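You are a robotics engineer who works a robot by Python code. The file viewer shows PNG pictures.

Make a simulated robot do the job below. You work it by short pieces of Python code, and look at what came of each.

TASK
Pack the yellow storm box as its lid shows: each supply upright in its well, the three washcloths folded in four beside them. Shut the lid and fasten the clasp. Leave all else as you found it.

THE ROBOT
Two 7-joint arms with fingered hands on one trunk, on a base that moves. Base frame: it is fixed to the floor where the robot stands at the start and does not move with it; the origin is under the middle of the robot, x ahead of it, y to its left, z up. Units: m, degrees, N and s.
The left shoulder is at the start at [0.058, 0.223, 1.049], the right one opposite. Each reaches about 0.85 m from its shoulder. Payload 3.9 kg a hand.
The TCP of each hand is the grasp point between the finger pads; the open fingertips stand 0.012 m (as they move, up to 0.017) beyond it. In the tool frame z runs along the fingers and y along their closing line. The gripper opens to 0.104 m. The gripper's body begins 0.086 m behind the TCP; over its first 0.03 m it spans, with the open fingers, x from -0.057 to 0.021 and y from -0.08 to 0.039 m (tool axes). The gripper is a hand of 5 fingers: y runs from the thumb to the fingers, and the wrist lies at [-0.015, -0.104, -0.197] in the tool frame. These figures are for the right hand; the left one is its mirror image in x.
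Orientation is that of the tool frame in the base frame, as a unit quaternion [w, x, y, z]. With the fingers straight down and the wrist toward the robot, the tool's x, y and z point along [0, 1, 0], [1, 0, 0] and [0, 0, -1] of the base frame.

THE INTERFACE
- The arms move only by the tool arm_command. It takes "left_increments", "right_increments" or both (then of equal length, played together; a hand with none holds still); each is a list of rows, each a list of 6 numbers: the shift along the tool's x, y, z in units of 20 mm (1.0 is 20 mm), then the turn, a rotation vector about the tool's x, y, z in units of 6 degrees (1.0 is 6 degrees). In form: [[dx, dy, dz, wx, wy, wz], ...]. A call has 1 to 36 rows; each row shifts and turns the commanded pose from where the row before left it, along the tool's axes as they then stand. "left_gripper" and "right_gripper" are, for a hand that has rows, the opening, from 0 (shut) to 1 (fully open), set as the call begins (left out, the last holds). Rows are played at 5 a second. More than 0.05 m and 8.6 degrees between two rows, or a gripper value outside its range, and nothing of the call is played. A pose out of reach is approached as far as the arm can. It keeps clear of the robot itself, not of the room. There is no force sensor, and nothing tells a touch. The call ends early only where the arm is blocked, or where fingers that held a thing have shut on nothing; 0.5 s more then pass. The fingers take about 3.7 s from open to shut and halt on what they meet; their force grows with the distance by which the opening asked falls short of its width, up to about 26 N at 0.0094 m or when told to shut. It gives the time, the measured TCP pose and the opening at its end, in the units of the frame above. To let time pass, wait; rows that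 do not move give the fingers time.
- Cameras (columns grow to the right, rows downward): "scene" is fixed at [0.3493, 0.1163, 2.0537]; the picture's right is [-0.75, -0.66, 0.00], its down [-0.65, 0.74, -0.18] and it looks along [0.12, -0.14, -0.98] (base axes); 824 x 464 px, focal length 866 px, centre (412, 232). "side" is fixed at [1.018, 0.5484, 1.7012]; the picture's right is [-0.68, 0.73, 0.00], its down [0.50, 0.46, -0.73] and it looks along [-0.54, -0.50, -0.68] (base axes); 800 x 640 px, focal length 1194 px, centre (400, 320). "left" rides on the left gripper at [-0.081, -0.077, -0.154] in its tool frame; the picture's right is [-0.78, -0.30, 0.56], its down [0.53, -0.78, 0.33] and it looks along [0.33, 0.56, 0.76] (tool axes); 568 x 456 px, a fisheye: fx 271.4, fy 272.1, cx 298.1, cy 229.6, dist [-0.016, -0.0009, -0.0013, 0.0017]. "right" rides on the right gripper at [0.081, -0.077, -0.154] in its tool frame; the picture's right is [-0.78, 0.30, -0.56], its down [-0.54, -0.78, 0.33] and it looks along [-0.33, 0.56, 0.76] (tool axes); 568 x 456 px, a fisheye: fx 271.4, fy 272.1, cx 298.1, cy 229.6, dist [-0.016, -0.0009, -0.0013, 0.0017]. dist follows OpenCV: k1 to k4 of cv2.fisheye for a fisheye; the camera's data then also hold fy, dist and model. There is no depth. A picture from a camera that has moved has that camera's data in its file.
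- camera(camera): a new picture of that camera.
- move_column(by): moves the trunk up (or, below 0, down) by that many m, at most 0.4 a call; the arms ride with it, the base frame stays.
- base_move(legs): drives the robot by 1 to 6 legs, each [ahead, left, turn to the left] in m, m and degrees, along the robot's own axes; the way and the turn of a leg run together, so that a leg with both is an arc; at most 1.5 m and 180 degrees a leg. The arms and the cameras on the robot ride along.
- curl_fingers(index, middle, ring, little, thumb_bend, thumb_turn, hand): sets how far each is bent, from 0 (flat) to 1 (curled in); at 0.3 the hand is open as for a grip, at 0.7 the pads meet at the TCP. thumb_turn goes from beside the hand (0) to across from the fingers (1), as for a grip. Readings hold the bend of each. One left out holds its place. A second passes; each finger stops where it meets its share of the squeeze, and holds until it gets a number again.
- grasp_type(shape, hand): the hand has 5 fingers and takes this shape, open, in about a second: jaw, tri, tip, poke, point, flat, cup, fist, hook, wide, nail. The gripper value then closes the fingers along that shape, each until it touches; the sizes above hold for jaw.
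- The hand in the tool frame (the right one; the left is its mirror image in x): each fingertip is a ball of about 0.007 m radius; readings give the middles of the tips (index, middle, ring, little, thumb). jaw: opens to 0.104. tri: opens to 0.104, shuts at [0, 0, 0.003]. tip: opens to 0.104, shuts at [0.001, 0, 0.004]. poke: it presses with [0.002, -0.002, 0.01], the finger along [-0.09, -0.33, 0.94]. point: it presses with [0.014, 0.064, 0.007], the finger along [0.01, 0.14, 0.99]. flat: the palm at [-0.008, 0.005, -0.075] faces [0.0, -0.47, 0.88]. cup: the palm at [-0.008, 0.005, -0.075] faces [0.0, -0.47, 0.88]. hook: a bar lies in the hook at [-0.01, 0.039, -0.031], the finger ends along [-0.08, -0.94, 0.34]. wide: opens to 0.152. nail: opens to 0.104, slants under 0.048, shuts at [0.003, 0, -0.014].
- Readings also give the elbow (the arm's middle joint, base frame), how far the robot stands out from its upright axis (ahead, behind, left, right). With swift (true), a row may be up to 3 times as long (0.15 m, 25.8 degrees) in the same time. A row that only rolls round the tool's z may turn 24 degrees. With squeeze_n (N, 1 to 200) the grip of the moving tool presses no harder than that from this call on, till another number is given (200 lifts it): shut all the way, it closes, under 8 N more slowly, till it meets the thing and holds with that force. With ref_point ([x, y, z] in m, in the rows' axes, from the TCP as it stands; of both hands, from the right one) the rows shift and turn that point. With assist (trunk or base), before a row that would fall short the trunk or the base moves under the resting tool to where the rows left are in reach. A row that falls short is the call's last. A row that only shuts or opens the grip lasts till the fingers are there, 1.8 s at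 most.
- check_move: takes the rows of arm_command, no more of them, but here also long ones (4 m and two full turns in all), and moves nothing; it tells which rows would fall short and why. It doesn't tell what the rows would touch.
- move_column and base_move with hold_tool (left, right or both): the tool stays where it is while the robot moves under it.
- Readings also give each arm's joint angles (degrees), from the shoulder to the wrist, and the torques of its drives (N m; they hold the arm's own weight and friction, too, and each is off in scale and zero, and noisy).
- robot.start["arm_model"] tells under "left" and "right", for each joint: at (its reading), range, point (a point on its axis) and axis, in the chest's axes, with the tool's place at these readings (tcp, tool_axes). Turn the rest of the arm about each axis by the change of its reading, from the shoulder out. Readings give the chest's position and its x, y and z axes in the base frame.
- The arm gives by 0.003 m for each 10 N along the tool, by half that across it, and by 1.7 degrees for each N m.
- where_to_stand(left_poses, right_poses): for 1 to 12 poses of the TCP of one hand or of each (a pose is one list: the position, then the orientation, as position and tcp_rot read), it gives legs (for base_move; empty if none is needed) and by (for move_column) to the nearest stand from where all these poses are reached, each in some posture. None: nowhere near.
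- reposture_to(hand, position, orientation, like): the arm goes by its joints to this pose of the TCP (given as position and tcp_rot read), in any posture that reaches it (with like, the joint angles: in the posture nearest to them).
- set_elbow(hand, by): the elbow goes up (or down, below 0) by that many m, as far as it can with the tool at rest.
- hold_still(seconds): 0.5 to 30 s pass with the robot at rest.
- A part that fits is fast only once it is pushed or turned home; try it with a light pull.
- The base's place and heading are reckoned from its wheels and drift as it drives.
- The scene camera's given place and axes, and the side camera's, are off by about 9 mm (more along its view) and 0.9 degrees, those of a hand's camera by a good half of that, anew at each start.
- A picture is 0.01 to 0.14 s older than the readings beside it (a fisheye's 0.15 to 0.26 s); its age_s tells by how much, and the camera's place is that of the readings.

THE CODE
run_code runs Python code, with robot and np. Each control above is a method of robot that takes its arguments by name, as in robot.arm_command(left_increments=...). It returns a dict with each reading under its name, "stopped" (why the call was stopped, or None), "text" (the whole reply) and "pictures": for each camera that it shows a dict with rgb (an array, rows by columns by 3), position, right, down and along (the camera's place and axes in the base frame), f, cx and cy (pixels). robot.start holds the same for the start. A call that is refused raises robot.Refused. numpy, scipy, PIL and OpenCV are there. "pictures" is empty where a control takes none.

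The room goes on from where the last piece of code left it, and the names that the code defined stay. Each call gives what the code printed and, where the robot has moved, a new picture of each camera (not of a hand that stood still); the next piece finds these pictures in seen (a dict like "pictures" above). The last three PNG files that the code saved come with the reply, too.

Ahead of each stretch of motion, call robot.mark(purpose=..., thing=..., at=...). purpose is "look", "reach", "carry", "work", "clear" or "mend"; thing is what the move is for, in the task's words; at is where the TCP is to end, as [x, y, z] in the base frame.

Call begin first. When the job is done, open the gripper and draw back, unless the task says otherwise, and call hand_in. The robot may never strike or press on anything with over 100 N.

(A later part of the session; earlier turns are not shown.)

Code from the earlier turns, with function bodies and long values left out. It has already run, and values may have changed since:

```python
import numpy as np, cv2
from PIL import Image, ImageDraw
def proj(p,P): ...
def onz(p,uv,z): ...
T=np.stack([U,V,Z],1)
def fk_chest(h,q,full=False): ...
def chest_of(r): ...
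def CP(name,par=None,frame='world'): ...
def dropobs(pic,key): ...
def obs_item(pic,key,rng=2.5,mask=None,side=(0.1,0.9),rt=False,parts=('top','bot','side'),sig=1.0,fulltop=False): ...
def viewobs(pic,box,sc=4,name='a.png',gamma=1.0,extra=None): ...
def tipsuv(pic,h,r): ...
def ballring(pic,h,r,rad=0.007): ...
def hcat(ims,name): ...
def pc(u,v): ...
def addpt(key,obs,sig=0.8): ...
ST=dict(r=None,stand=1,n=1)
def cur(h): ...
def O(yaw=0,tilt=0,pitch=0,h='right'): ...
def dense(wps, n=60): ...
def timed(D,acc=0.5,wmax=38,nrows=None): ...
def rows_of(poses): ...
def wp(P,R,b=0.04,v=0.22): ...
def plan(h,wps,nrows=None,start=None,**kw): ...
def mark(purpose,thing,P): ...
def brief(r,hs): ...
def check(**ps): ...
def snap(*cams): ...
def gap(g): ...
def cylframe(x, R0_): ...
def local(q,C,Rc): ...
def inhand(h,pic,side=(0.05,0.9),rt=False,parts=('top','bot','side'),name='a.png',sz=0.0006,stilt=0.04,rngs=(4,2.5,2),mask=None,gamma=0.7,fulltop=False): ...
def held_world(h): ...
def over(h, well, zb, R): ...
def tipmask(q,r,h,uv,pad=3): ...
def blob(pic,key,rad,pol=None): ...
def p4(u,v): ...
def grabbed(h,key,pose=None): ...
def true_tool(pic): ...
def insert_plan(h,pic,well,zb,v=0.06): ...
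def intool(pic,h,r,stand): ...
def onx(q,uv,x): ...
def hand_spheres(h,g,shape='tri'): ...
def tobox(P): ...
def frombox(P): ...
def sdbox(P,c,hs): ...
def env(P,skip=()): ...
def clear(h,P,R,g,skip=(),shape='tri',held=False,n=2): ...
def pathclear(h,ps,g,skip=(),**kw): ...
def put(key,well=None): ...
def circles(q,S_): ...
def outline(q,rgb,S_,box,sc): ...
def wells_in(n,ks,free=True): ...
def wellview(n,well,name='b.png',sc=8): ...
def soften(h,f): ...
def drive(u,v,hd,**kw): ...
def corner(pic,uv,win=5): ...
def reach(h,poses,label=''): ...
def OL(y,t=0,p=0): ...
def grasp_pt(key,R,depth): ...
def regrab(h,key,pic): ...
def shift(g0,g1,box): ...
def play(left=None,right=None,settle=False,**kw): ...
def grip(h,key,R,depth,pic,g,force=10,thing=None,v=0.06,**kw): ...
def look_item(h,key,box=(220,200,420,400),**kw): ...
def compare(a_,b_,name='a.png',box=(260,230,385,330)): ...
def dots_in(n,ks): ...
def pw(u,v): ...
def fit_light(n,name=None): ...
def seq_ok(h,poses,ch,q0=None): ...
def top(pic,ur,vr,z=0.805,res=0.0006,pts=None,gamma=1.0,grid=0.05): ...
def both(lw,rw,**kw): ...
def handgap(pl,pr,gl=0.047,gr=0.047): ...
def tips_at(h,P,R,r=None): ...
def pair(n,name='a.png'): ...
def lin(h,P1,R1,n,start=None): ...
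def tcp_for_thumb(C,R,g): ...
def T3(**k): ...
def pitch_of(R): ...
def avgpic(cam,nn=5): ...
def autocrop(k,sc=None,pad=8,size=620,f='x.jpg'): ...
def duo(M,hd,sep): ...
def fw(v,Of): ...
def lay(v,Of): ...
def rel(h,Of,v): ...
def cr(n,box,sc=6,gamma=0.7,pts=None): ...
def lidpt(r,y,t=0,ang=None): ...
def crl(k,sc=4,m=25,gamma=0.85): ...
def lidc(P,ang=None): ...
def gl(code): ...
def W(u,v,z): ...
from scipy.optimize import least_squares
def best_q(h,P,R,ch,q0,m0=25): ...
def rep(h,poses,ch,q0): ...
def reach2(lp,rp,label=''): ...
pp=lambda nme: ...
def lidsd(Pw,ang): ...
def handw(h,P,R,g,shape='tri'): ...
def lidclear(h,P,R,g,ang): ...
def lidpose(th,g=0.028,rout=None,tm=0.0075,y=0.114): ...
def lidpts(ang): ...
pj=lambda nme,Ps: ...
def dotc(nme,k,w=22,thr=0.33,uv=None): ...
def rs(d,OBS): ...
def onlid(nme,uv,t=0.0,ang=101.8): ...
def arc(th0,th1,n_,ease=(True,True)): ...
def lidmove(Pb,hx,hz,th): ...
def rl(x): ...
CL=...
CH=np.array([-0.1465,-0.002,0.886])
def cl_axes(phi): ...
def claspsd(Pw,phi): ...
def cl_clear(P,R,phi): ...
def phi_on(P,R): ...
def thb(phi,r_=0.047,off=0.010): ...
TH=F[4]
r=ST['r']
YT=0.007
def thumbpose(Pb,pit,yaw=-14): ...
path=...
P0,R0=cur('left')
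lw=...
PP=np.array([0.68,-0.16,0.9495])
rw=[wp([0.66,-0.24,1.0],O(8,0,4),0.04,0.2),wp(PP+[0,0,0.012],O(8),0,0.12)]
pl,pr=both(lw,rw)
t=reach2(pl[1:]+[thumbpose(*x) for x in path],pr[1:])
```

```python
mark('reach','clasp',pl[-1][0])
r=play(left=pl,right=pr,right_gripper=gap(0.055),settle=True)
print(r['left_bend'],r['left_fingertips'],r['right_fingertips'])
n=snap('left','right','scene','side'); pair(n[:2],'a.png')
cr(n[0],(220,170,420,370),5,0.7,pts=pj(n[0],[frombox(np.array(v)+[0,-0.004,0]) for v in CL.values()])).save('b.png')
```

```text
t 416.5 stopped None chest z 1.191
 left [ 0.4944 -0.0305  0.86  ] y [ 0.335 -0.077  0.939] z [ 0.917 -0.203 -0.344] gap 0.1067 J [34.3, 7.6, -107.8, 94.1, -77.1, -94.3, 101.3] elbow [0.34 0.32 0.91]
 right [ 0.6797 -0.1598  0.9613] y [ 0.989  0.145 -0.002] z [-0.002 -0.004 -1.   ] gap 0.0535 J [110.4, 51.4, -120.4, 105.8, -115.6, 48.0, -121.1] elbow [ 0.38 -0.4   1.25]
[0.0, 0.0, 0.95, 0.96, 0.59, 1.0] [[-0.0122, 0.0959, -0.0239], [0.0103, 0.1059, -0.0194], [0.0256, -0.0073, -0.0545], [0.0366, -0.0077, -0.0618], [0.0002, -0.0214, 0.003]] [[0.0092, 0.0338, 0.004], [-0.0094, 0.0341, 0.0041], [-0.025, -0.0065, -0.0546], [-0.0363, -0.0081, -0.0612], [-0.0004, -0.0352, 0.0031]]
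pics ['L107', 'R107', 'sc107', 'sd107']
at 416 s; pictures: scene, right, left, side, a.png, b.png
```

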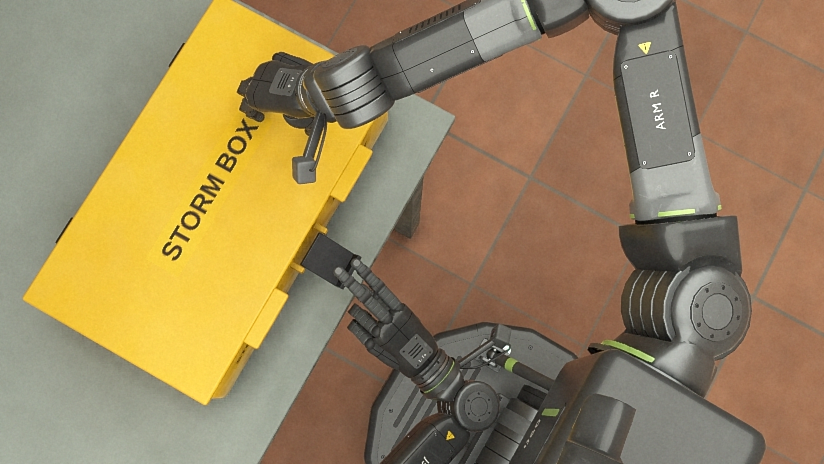

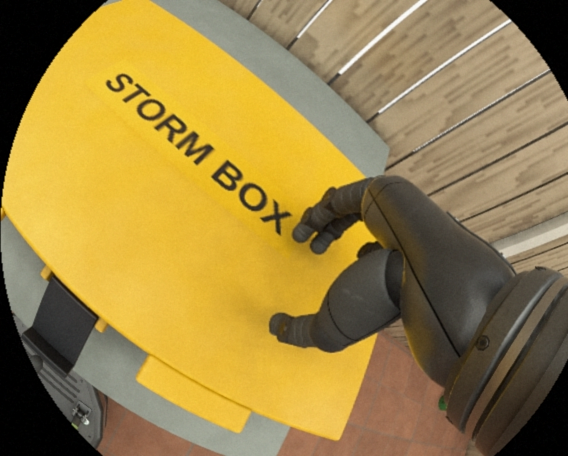

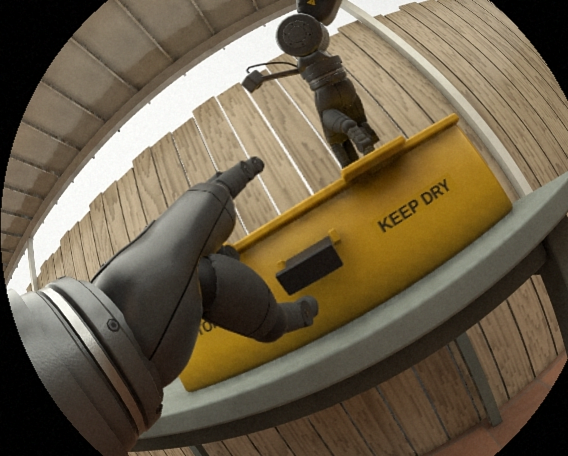

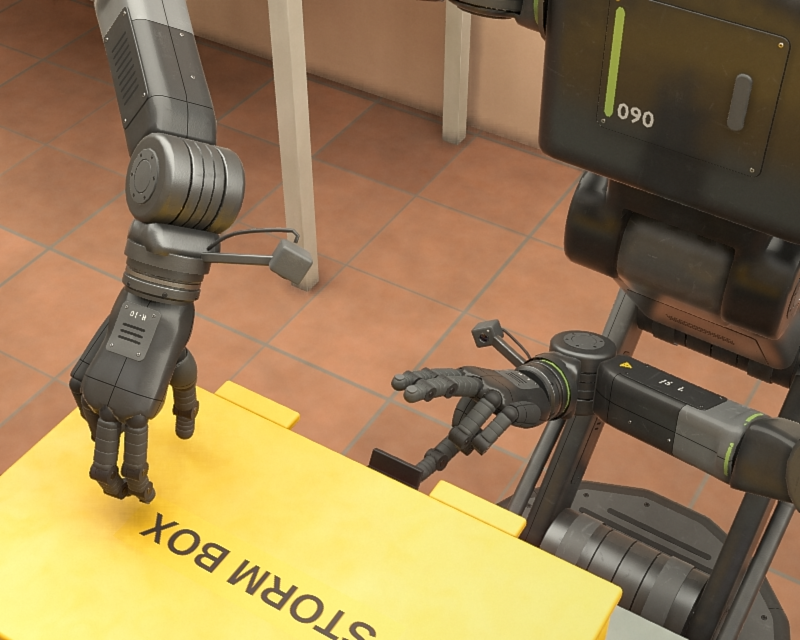

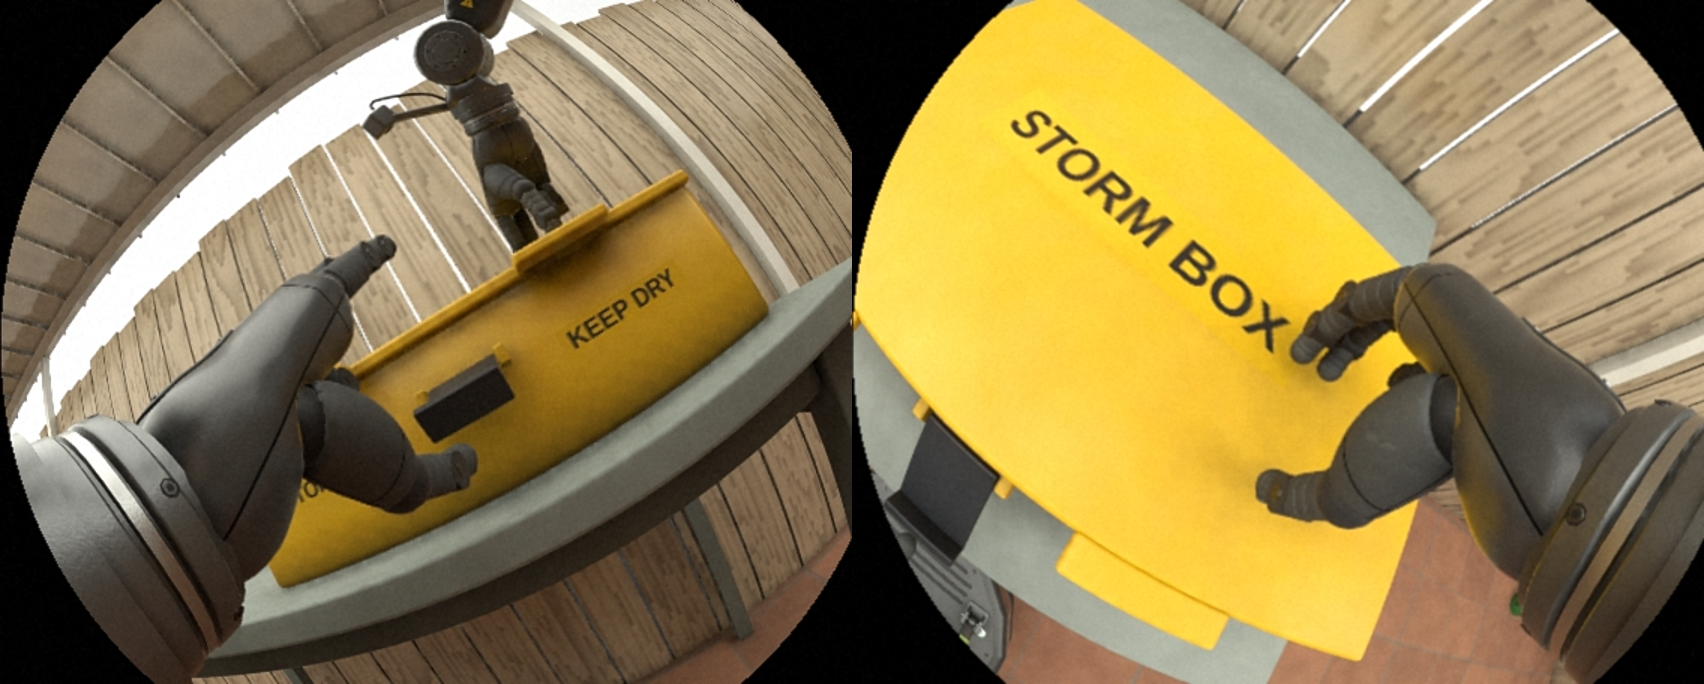

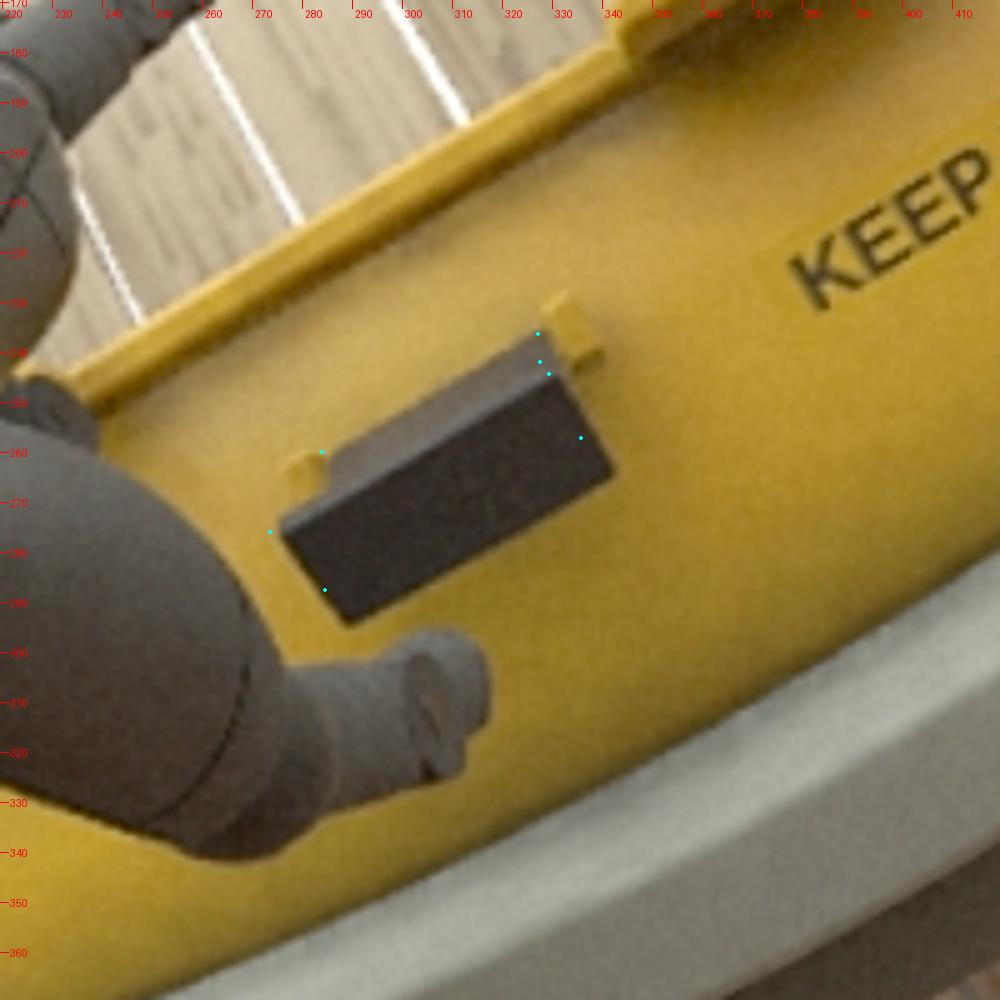

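```python
YT=0.004
seq=[([-0.222,YT,0.838],69),([-0.205,YT,0.837],68),([-0.192,YT,0.839],67),([-0.189,YT,0.851],67),([-0.190,YT,0.865],66)]+[(thb(ph),np.interp(ph,[0,90],[60,66])) for ph in (88,75,62,49,37,27,20,15)]
pl=[cur('left')]+[thumbpose(*x) for x in seq]
pr=lin('right',[0.68,-0.16,0.950],O(8),2)+lin('right',[0.68,-0.16,0.9445],O(8),3,start=(np.array([0.68,-0.16,0.950]),O(8)))[1:]
pr=pr+[pr[-1]]*(len(pl)-len(pr))
handgap(pl,pr); t=check(left=pl,right=pr); assert 'fall short' not in t
tq0=(ST['r']['left_joint torques'],ST['r']['right_joint torques'])
mark('work','clasp',pl[-1][0])
r=play(left=pl,right=pr,settle=True)
print('cmd',pl[-1][0],pr[-1][0]); print(tq0,r['left_joint torques'],r['right_joint torques']); print(r['left_fingertips'][4],r['right_fingertips'])
n=snap('left','right','scene','side'); pair(n[:2],'a.png')
def clpts(phi):
    d,o=cl_axes(phi); return [frombox(CH+a_*d+b_*o+[0,c_,0]) for a_,b_ in [(0,0.0025),(0.063,0.0025),(0.063,-0.0185)] for c_ in (-0.0265,0.0235)]
hcat([cr(n[0],(240,230,400,390),5,0.7,pts=pj(n[0],clpts(15))),cr(n[1],(0,230,160,410),5,0.7,pts=pj(n[1],clpts(15)))],'b.png')
```

```text
hand gap mm [185. 175. 162. 152. 146. 142. 141. 137. 127. 117. 108. 101.  96.  94.]
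check: every row is in reach
left fingertips at the last pose, as now bent (base frame): [[0.586, 0.064, 1.044], [0.595, 0.087, 1.051], [0.51, 0.103, 0.969], [0.504, 0.115, 0.972], [0.553, 0.077, 0.928]]
right fingertips at the last pose, as now bent (base frame): [[0.732, -0.005, 0.94], [0.738, -0.022, 0.94], [0.705, -0.05, 0.999], [0.707, -0.061, 1.005], [0.67, -0.036, 0.941]]
t 420.3 stopped None chest z 1.191
 left [ 0.5602 -0.0331  0.9489] y [ 0.466 -0.106  0.878] z [ 0.855 -0.201 -0.478] gap 0.1075 J [44.0, 10.1, -95.4, 109.6, -57.1, -86.8, 87.0] elbow [0.39 0.33 0.94]
 right [ 0.6808 -0.1592  0.9496] y [0.991 0.135 0.003] z [ 0.003  0.003 -1.   ] gap 0.0546 J [108.6, 51.2, -120.4, 105.4, -118.0, 47.0, -119.1] elbow [ 0.39 -0.39  1.24]
cmd [ 0.5606 -0.0329  0.949 ] [ 0.68   -0.16    0.9445]
([8.98, -4.12, 5.35, 2.78, -1.14, -0.16, 0.1], [13.5, -2.12, 6.47, -0.54, -0.42, -0.52, 0.07]) [11.38, -3.49, 6.82, 2.23, -1.21, 0.16, 0.06] [8.56, -1.5, 3.16, 0.42, -0.03, -0.21, 0.02]
[-0.0004, -0.0231, 0.003] [[0.0092, 0.0338, 0.004], [-0.0087, 0.0355, 0.0036], [-0.025, -0.0065, -0.0546], [-0.0363, -0.0081, -0.0612], [-0.0004, -0.0352, 0.0031]]
pics ['L108', 'R108', 'sc108', 'sd108']
at 420 s; pictures: scene, right, left, side, a.png, b.png
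```

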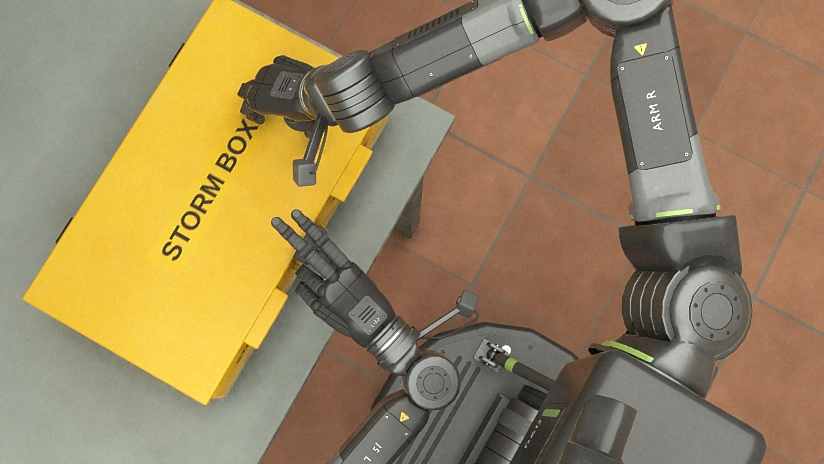

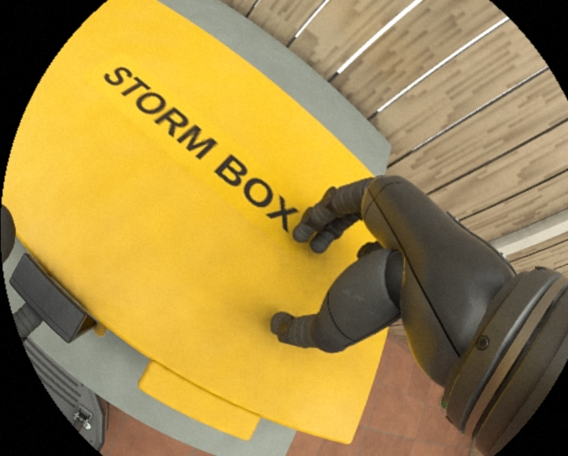

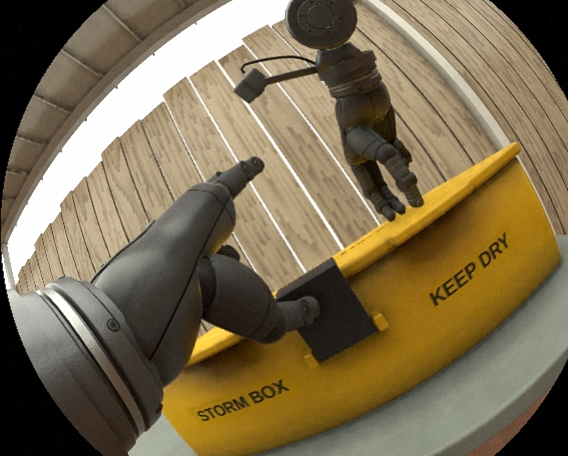

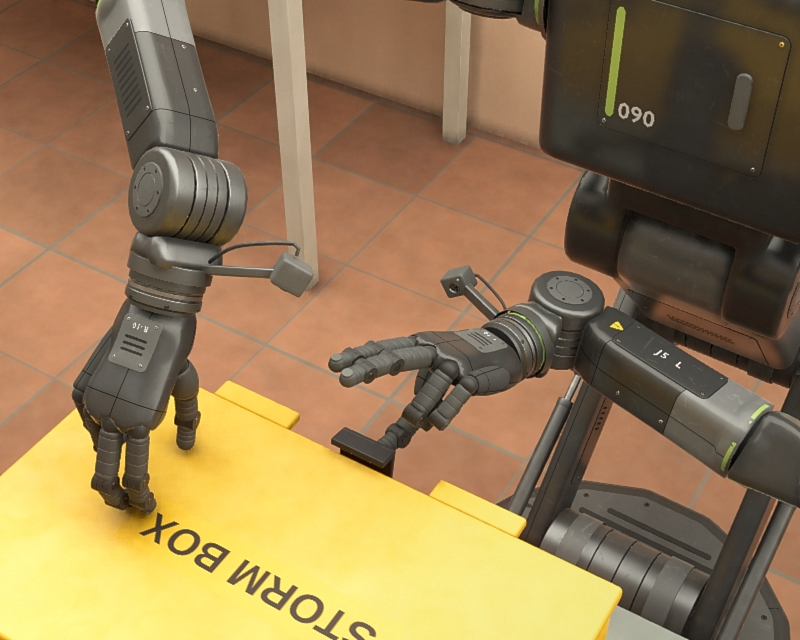

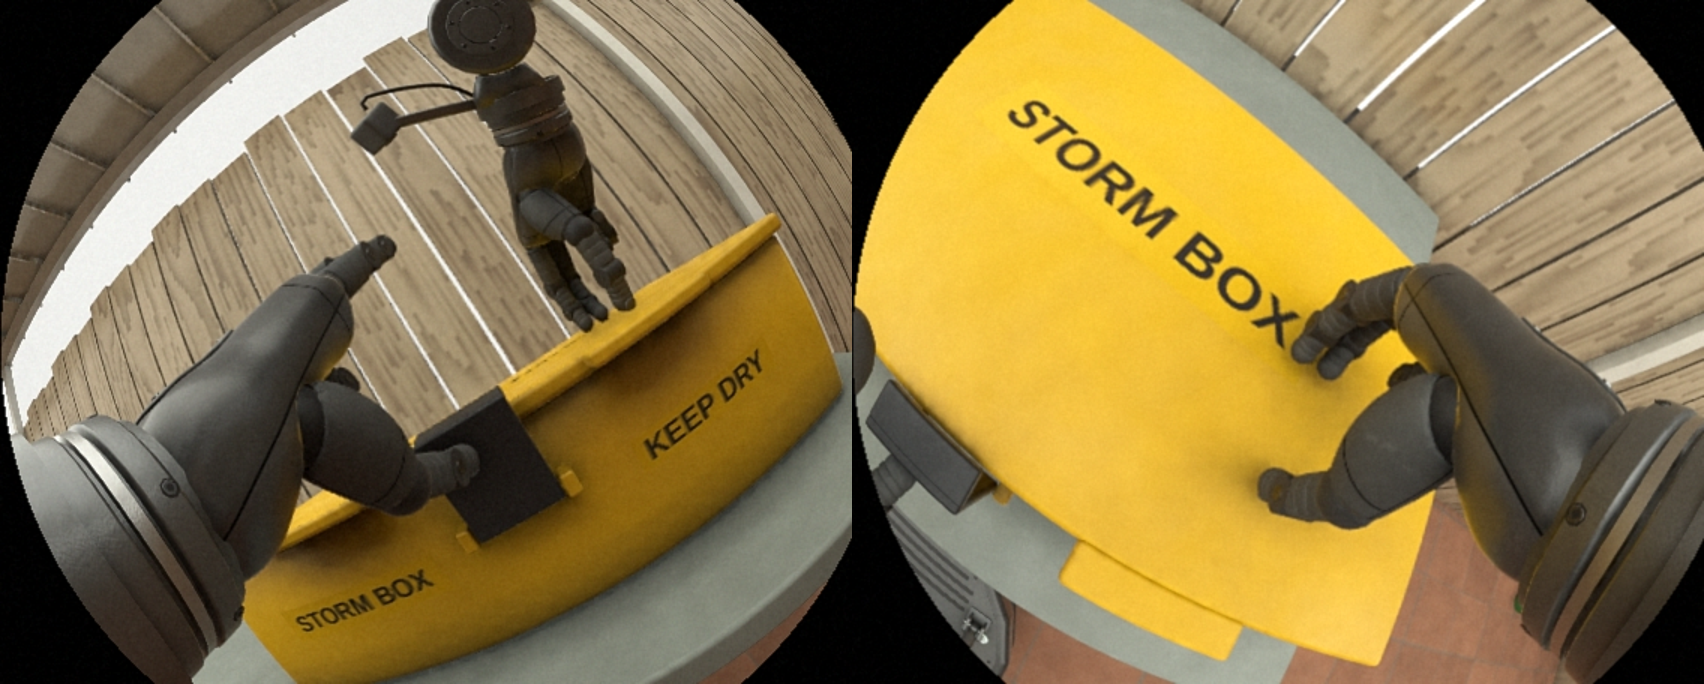

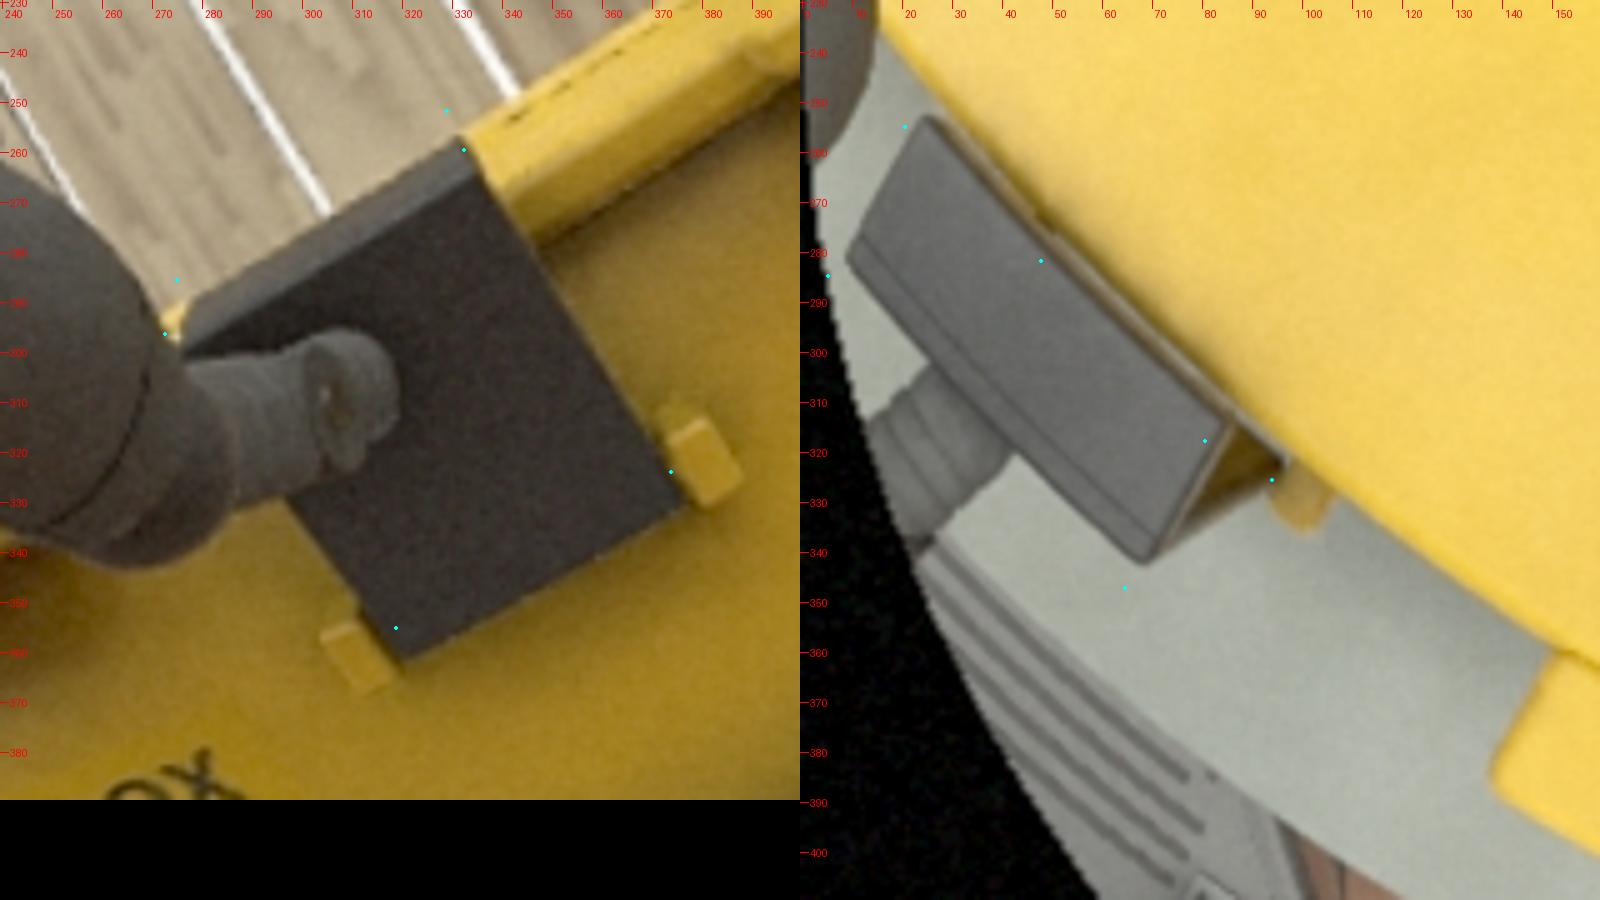

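```python
xs=[-0.1650,-0.1615,-0.1585,-0.1560,-0.1540]
zs=[0.9295,0.930,0.9303,0.9305,0.9305]
pl=[pl[-1]]+[thumbpose([x_,YT,z_],60.5) for x_,z_ in zip(xs,zs)]
mark('work','clasp',pl[-1][0])
r=play(left=pl,settle=True)
print('cmd',pl[-1][0]); print(r['left_joint torques'],r['right_joint torques']); print(r['left_fingertips'][4],cur('right')[0])
n=snap('left','right','scene','side'); pair(n[:2],'a.png')
hcat([cr(n[0],(240,230,400,390),5,0.7,pts=pj(n[0],clpts(0))),cr(n[1],(0,230,160,410),5,0.7,pts=pj(n[1],clpts(0)))],'b.png')
```

```text
t 421.8 stopped None chest z 1.191
 left [ 0.5685 -0.0337  0.9522] y [ 0.485 -0.11   0.867] z [ 0.844 -0.2   -0.497] gap 0.1109 J [45.5, 10.2, -94.4, 109.7, -54.0, -86.0, 86.8] elbow [0.4  0.33 0.95]
cmd [ 0.5751 -0.0326  0.9506]
[13.91, -0.65, 8.9, -1.05, -1.13, -0.35, -0.04] [9.52, -1.14, 3.75, 0.85, 0.13, -0.08, 0.07]
[0.0, -0.0259, 0.0039] [ 0.6799 -0.1591  0.9494]
pics ['L109', 'R109', 'sc109', 'sd109']
at 422 s; pictures: scene, left, side, a.png, b.png
```

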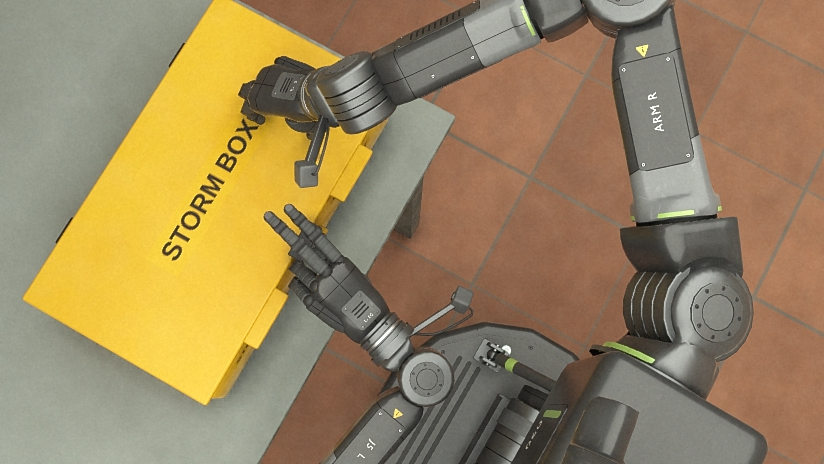

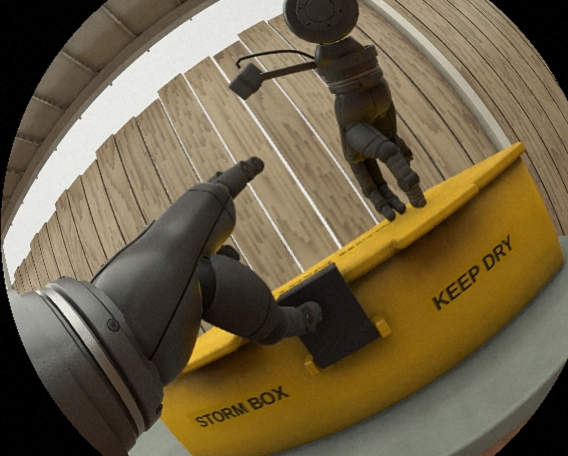

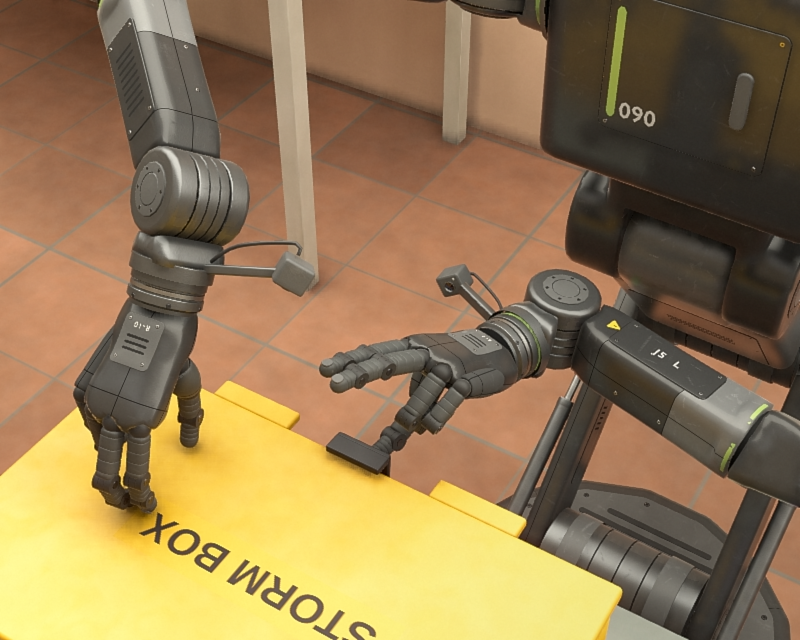

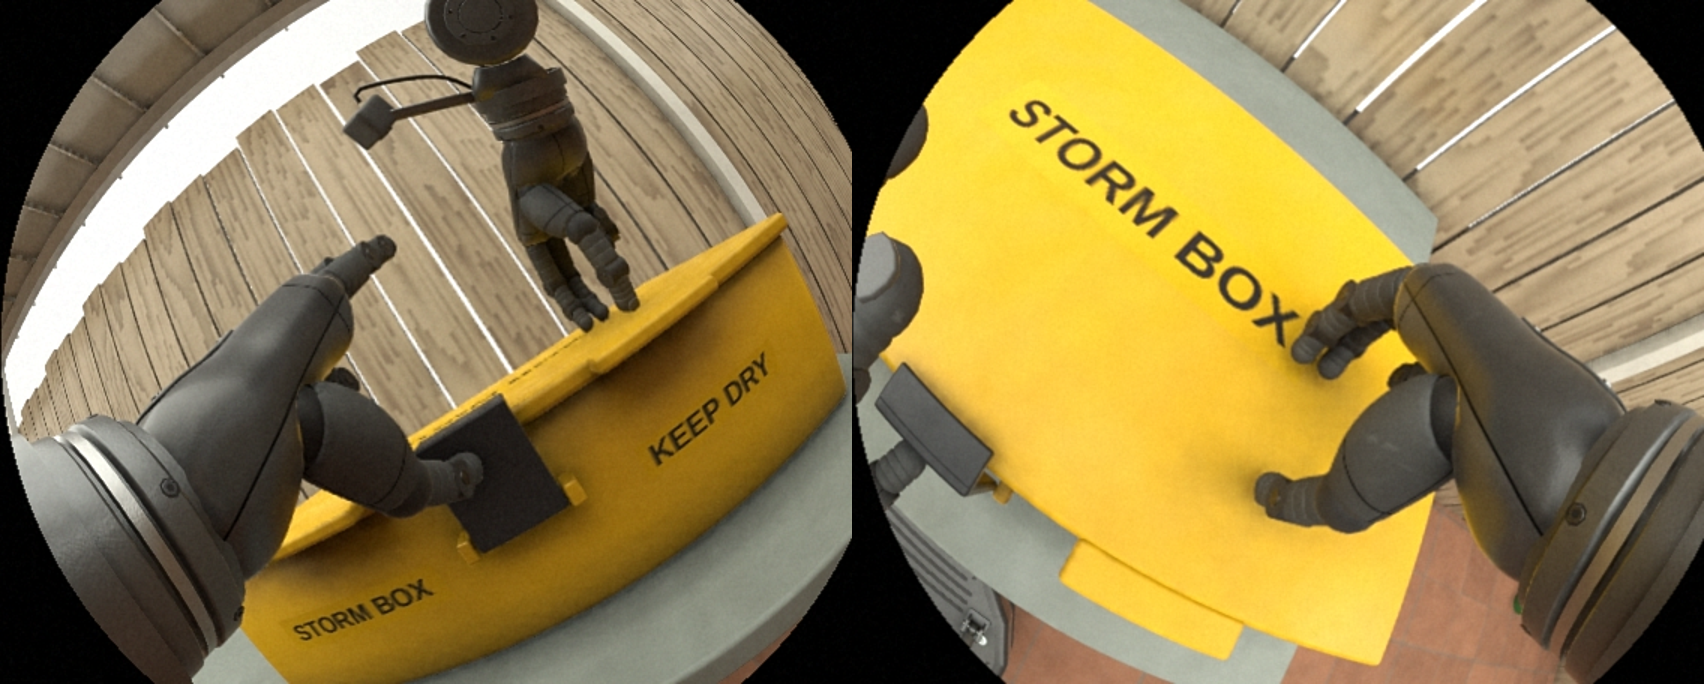

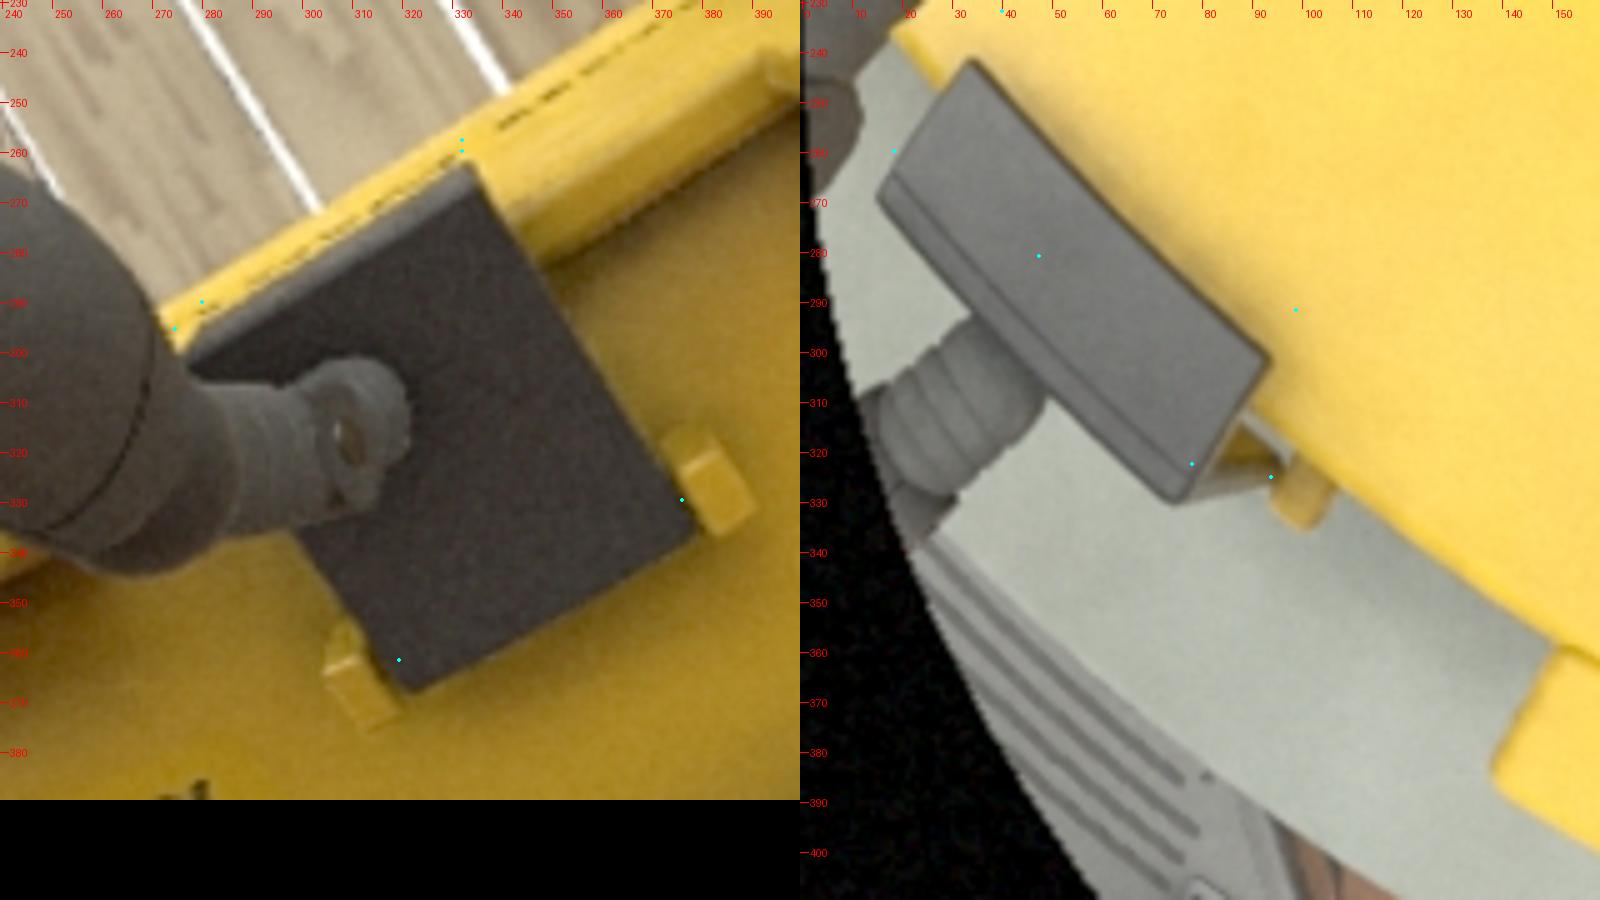

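```python
def force(h,tq1,tq0,r_,tip):
    q=np.array(r_[h+'_joint angles']); p_,Rt,pts_,axs=fk_chest(h,q,True); c,A=chest_of(r_)
    pt=p_+Rt@np.array(tip); J=np.array([np.cross(a_,pt-x_) for a_,x_ in zip(axs,pts_)])
    F=np.linalg.lstsq(J,np.array(tq1)-np.array(tq0),rcond=None)[0]; return np.round(T.T@A@F,1),np.round(J@F-(np.array(tq1)-np.array(tq0)),1)
TQL0=[11.38,-3.49,6.82,2.23,-1.21,0.16,0.06]; TQR0=tq0[1]
print('left',force('left',r['left_joint torques'],TQL0,r,TH)); print('right',force('right',r['right_joint torques'],TQR0,r,[0,0,0.004]))
def clfit(nme,uvs):
    def f_(x):
        d,o=cl_axes(x[0]); Hh=CH+[x[1],x[2],x[3]]
        return np.r_[np.concatenate([np.ravel(proj(CP(a_),frombox(Hh+0.059*d+b_*o+[0,c_,0])))-uv for a_,b_,c_,uv in uvs]),x[1:]/0.002]
    s=least_squares(f_,[8,0,0,0],x_scale=[1,.001,.001,.001]); return np.round(s.x,4),np.round(s.fun,1)
print(clfit(0,[('R109',0.0025,0.025,(14.5,269)),('R109',0.0025,-0.025,(75,331)),('R109',-0.0185,0.025,(34.5,241)),('R109',-0.0185,-0.025,(94,301)),('L109',0.0025,-0.025,(334,264))]))
print(clfit(0,[('R108',0.0025,0.025,(8.5,281)),('R108',0.0025,-0.025,(69,343)),('R108',-0.0185,0.025,(25,252)),('R108',-0.0185,-0.025,(86,314)),('L108',0.0025,-0.025,(335,263))]))
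```

```text
left (array([11.6, -0.8, -2.1]), array([-0.4, -0.1,  0.4, -0. ,  0. , -0. , -0.1]))
right (array([-4.1, -1.2, -5.1]), array([ 0.3, -0.4, -0.4, -0.1,  0.2,  0.4, -0.1]))
(array([ 5.0473, -0.0006, -0.0018,  0.0012]), array([ 0.6,  0.2, -0.7,  0.2,  0.2, -0.5, -0.6, -0.3,  0.7, -0.1, -0.3, -0.9,  0.6]))
(array([13.1404,  0.0002, -0.0016,  0.0005]), array([ 1.2,  0.6, -0.7, -0.2,  0.8,  0.4, -1.2, -0.5, -0.3, -0.5,  0.1, -0.8,  0.2]))
at 422 s; pictures: none, as the robot has not moved
```

```python
pl=[pl[-1]]+[thumbpose([x_,YT,0.9315],60.5) for x_ in (-0.1535,-0.1515,-0.1495,-0.1480)]
pr=lin('right',[0.68,-0.16,0.941],O(8),2,start=(np.array([0.68,-0.16,0.9445]),O(8))); pr+=[pr[-1]]*2
mark('work','clasp',pl[-1][0])
r=play(left=pl,right=pr,settle=True)
print('cmd',pl[-1][0]); print(r['left_fingertips'][4])
print('left',force('left',r['left_joint torques'],TQL0,r,TH)); print('right',force('right',r['right_joint torques'],TQR0,r,[0,0,0.004]))
n=snap('left','right','scene','side'); pair(n[:2],'a.png')
hcat([cr(n[0],(240,230,400,390),5,0.7,pts=pj(n[0],clpts(0))),cr(n[1],(0,210,160,390),5,0.7,pts=pj(n[1],clpts(0)))],'b.png')
```

```text
t 423.7 stopped None chest z 1.191
 left [ 0.5723 -0.0337  0.9541] y [ 0.489 -0.11   0.865] z [ 0.841 -0.204 -0.501] gap 0.1128 J [45.8, 10.3, -93.6, 109.4, -53.0, -85.2, 86.8] elbow [0.4  0.33 0.95]
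 right [ 0.679  -0.1587  0.9501] y [0.991 0.132 0.003] z [ 0.003  0.003 -1.   ] gap 0.0560 J [108.4, 51.0, -120.3, 105.0, -117.7, 46.9, -119.3] elbow [ 0.39 -0.39  1.24]
cmd [ 0.5811 -0.0325  0.9516]
[-0.0014, -0.0278, 0.0038]
left (array([15.5, -0.4, -3. ]), array([-0.6, -0.3,  0.7, -0.1,  0. , -0.2, -0.1]))
right (array([  3.1,   0.7, -13.9]), array([ 0.1, -0.1, -0.1, -0.1,  0.1,  0. ,  0. ]))
pics ['L110', 'R110', 'sc110', 'sd110']
at 424 s; pictures: scene, left, side, a.png, b.png
```

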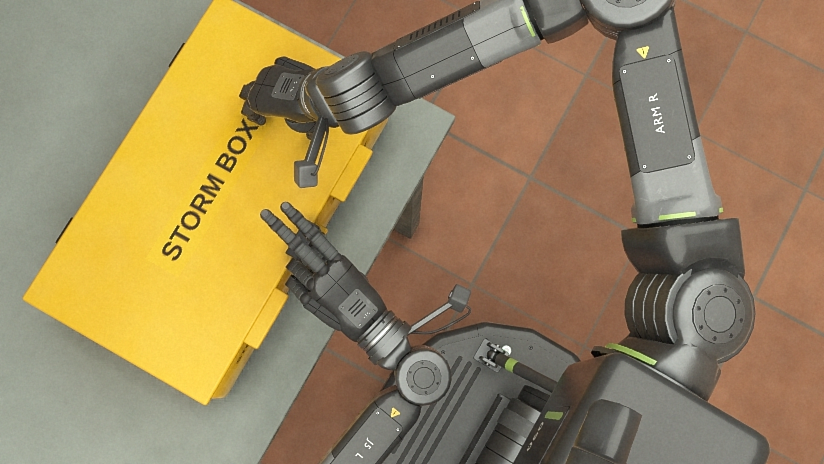

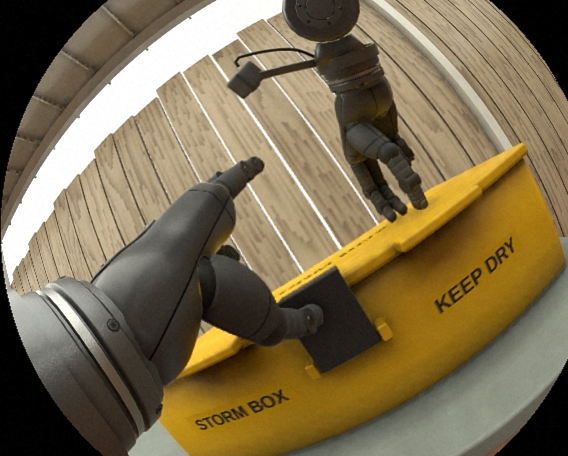

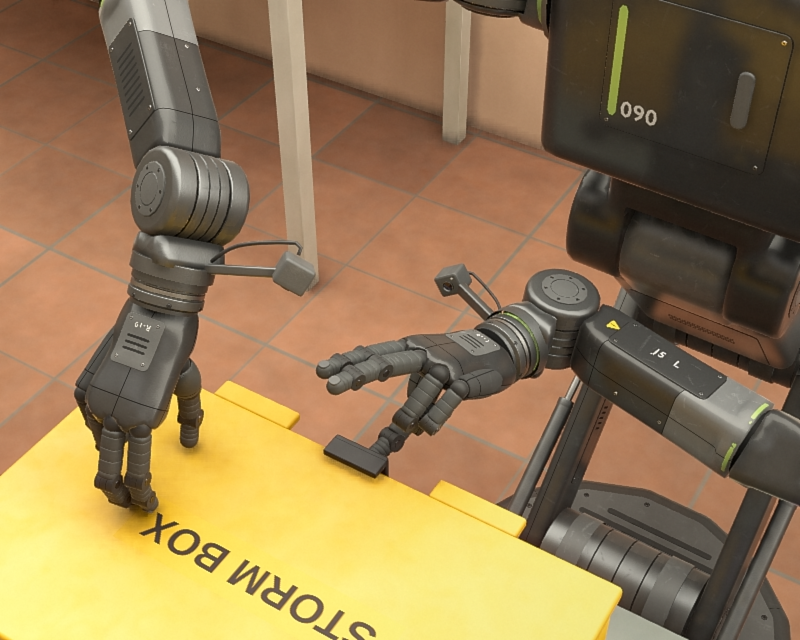

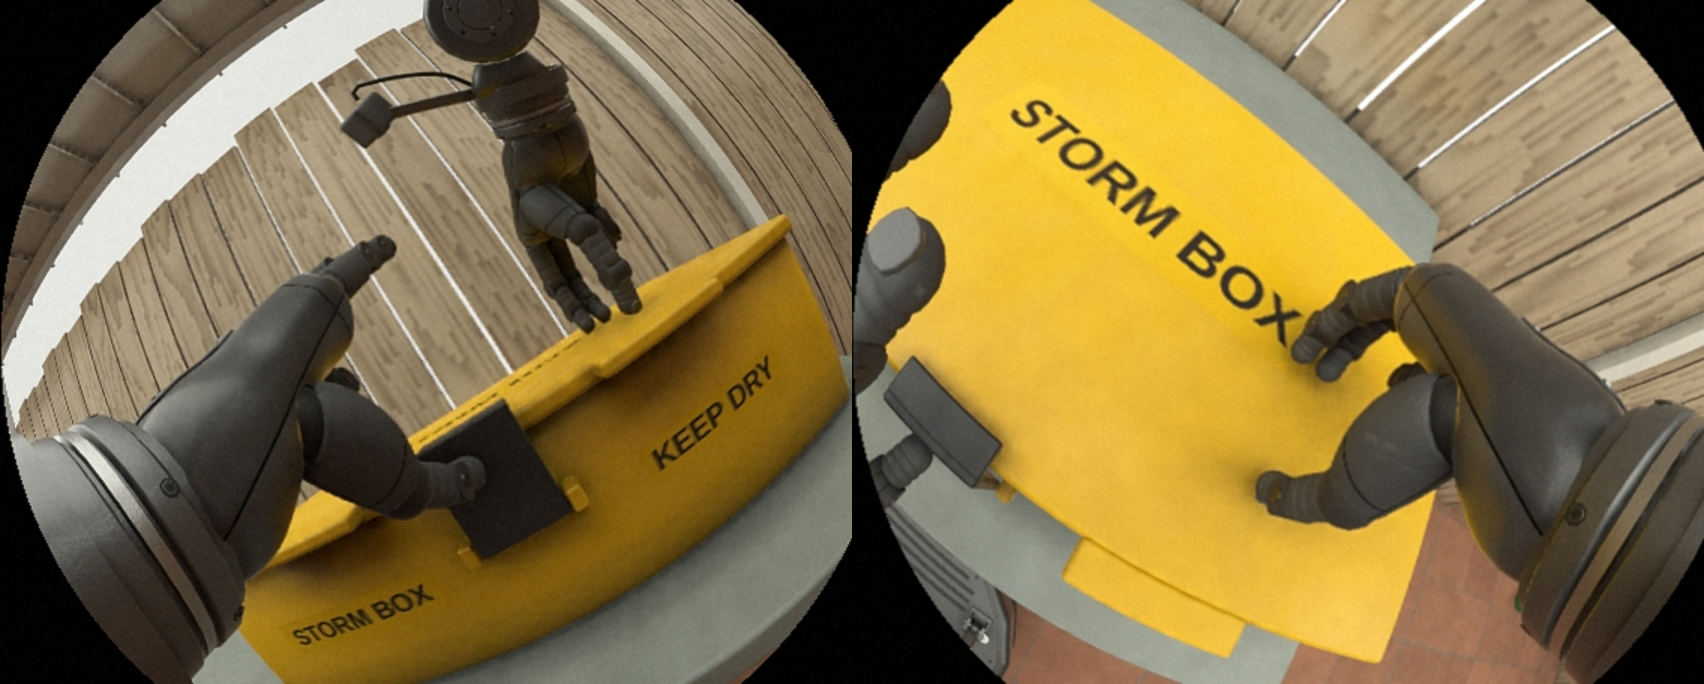

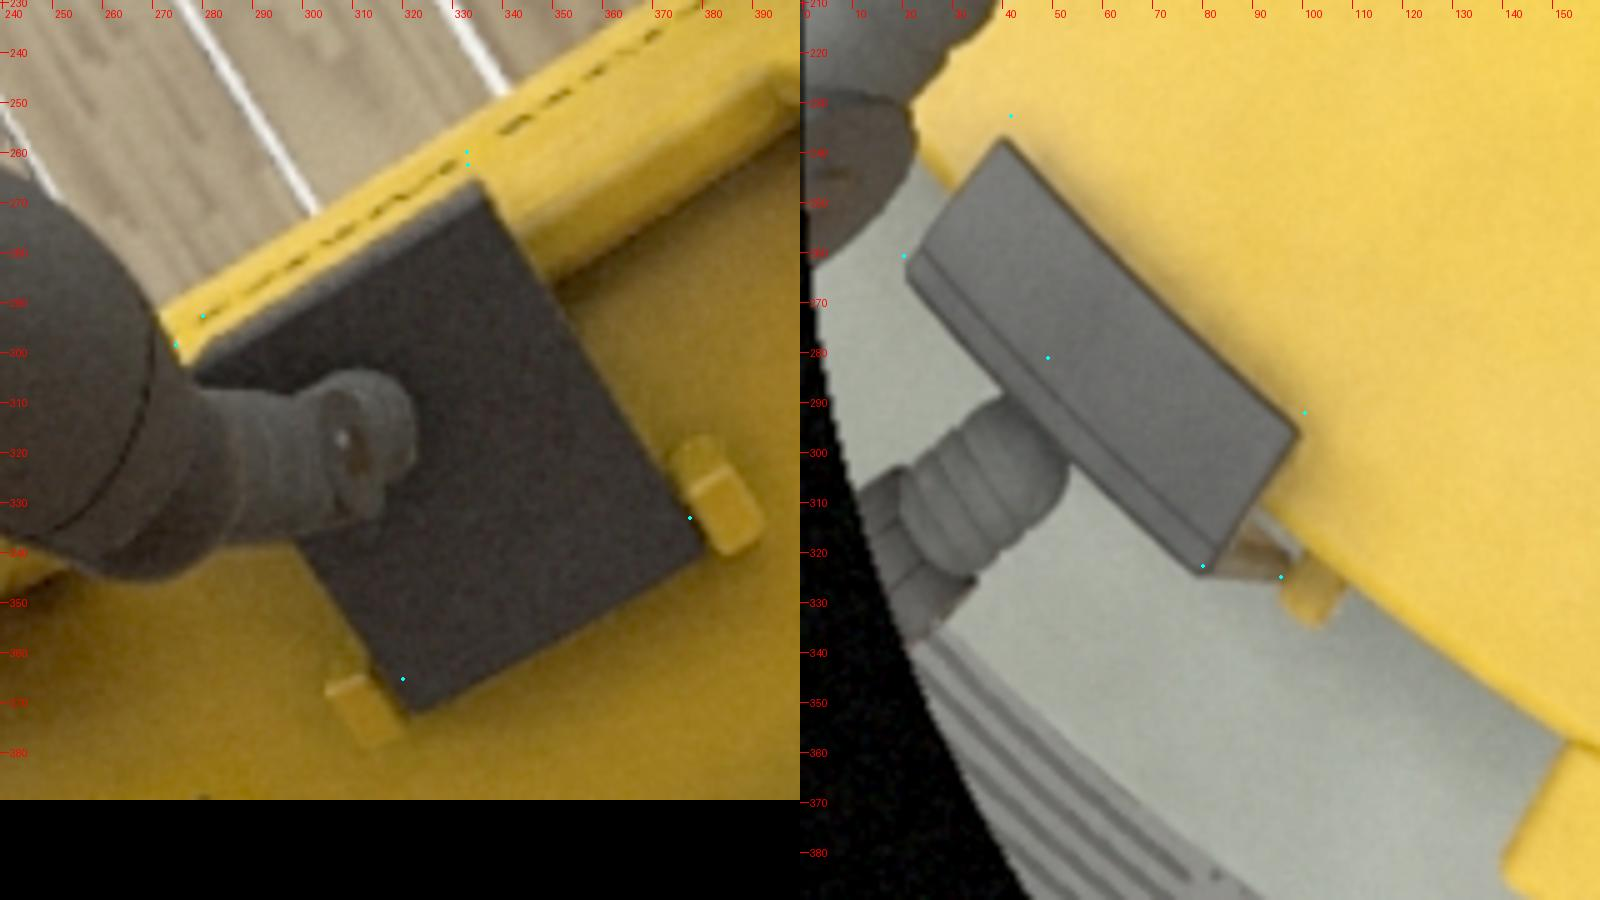

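```python
print(clfit(0,[('R110',0.0025,0.025,(20.3,264.5)),('R110',0.0025,-0.025,(80.5,325.3)),('R110',-0.0185,0.025,(40.5,236.3)),('R110',-0.0185,-0.025,(100,296)),('L110',0.0025,-0.025,(336,267))]))
hcat([cr('sd108',(310,405,420,495),5,0.8),cr('sd109',(310,405,420,495),5,0.8),cr('sd110',(310,405,420,495),5,0.8)],'a.png')
for k,uv in [('sd108',(331,441)),('sd109',(326,446)),('sd110',(323,450))]: print(k,np.round(tobox(onz(CP(k),uv,0.945)),4))
print('lid edge',np.round(tobox(onz(CP('sd110'),(400,481),0.937)),4),np.round(tobox(onz(CP('sd110'),(310,438),0.937)),4))
```

```text
(array([ 2.058 ,  0.0004, -0.0016,  0.0006]), array([ 0.5,  0.2, -0.7,  0.2,  0.7,  0.4, -0.5, -0.7, -0.1, -0.2,  0.2, -0.8,  0.3]))
sd108 [-0.1441 -0.0232  0.945 ]
sd109 [-0.1373 -0.0237  0.945 ]
sd110 [-0.1324 -0.0234  0.945 ]
lid edge [-0.1428  0.0453  0.937 ] [-0.1433 -0.0446  0.937 ]
at 424 s; pictures: a.png
```

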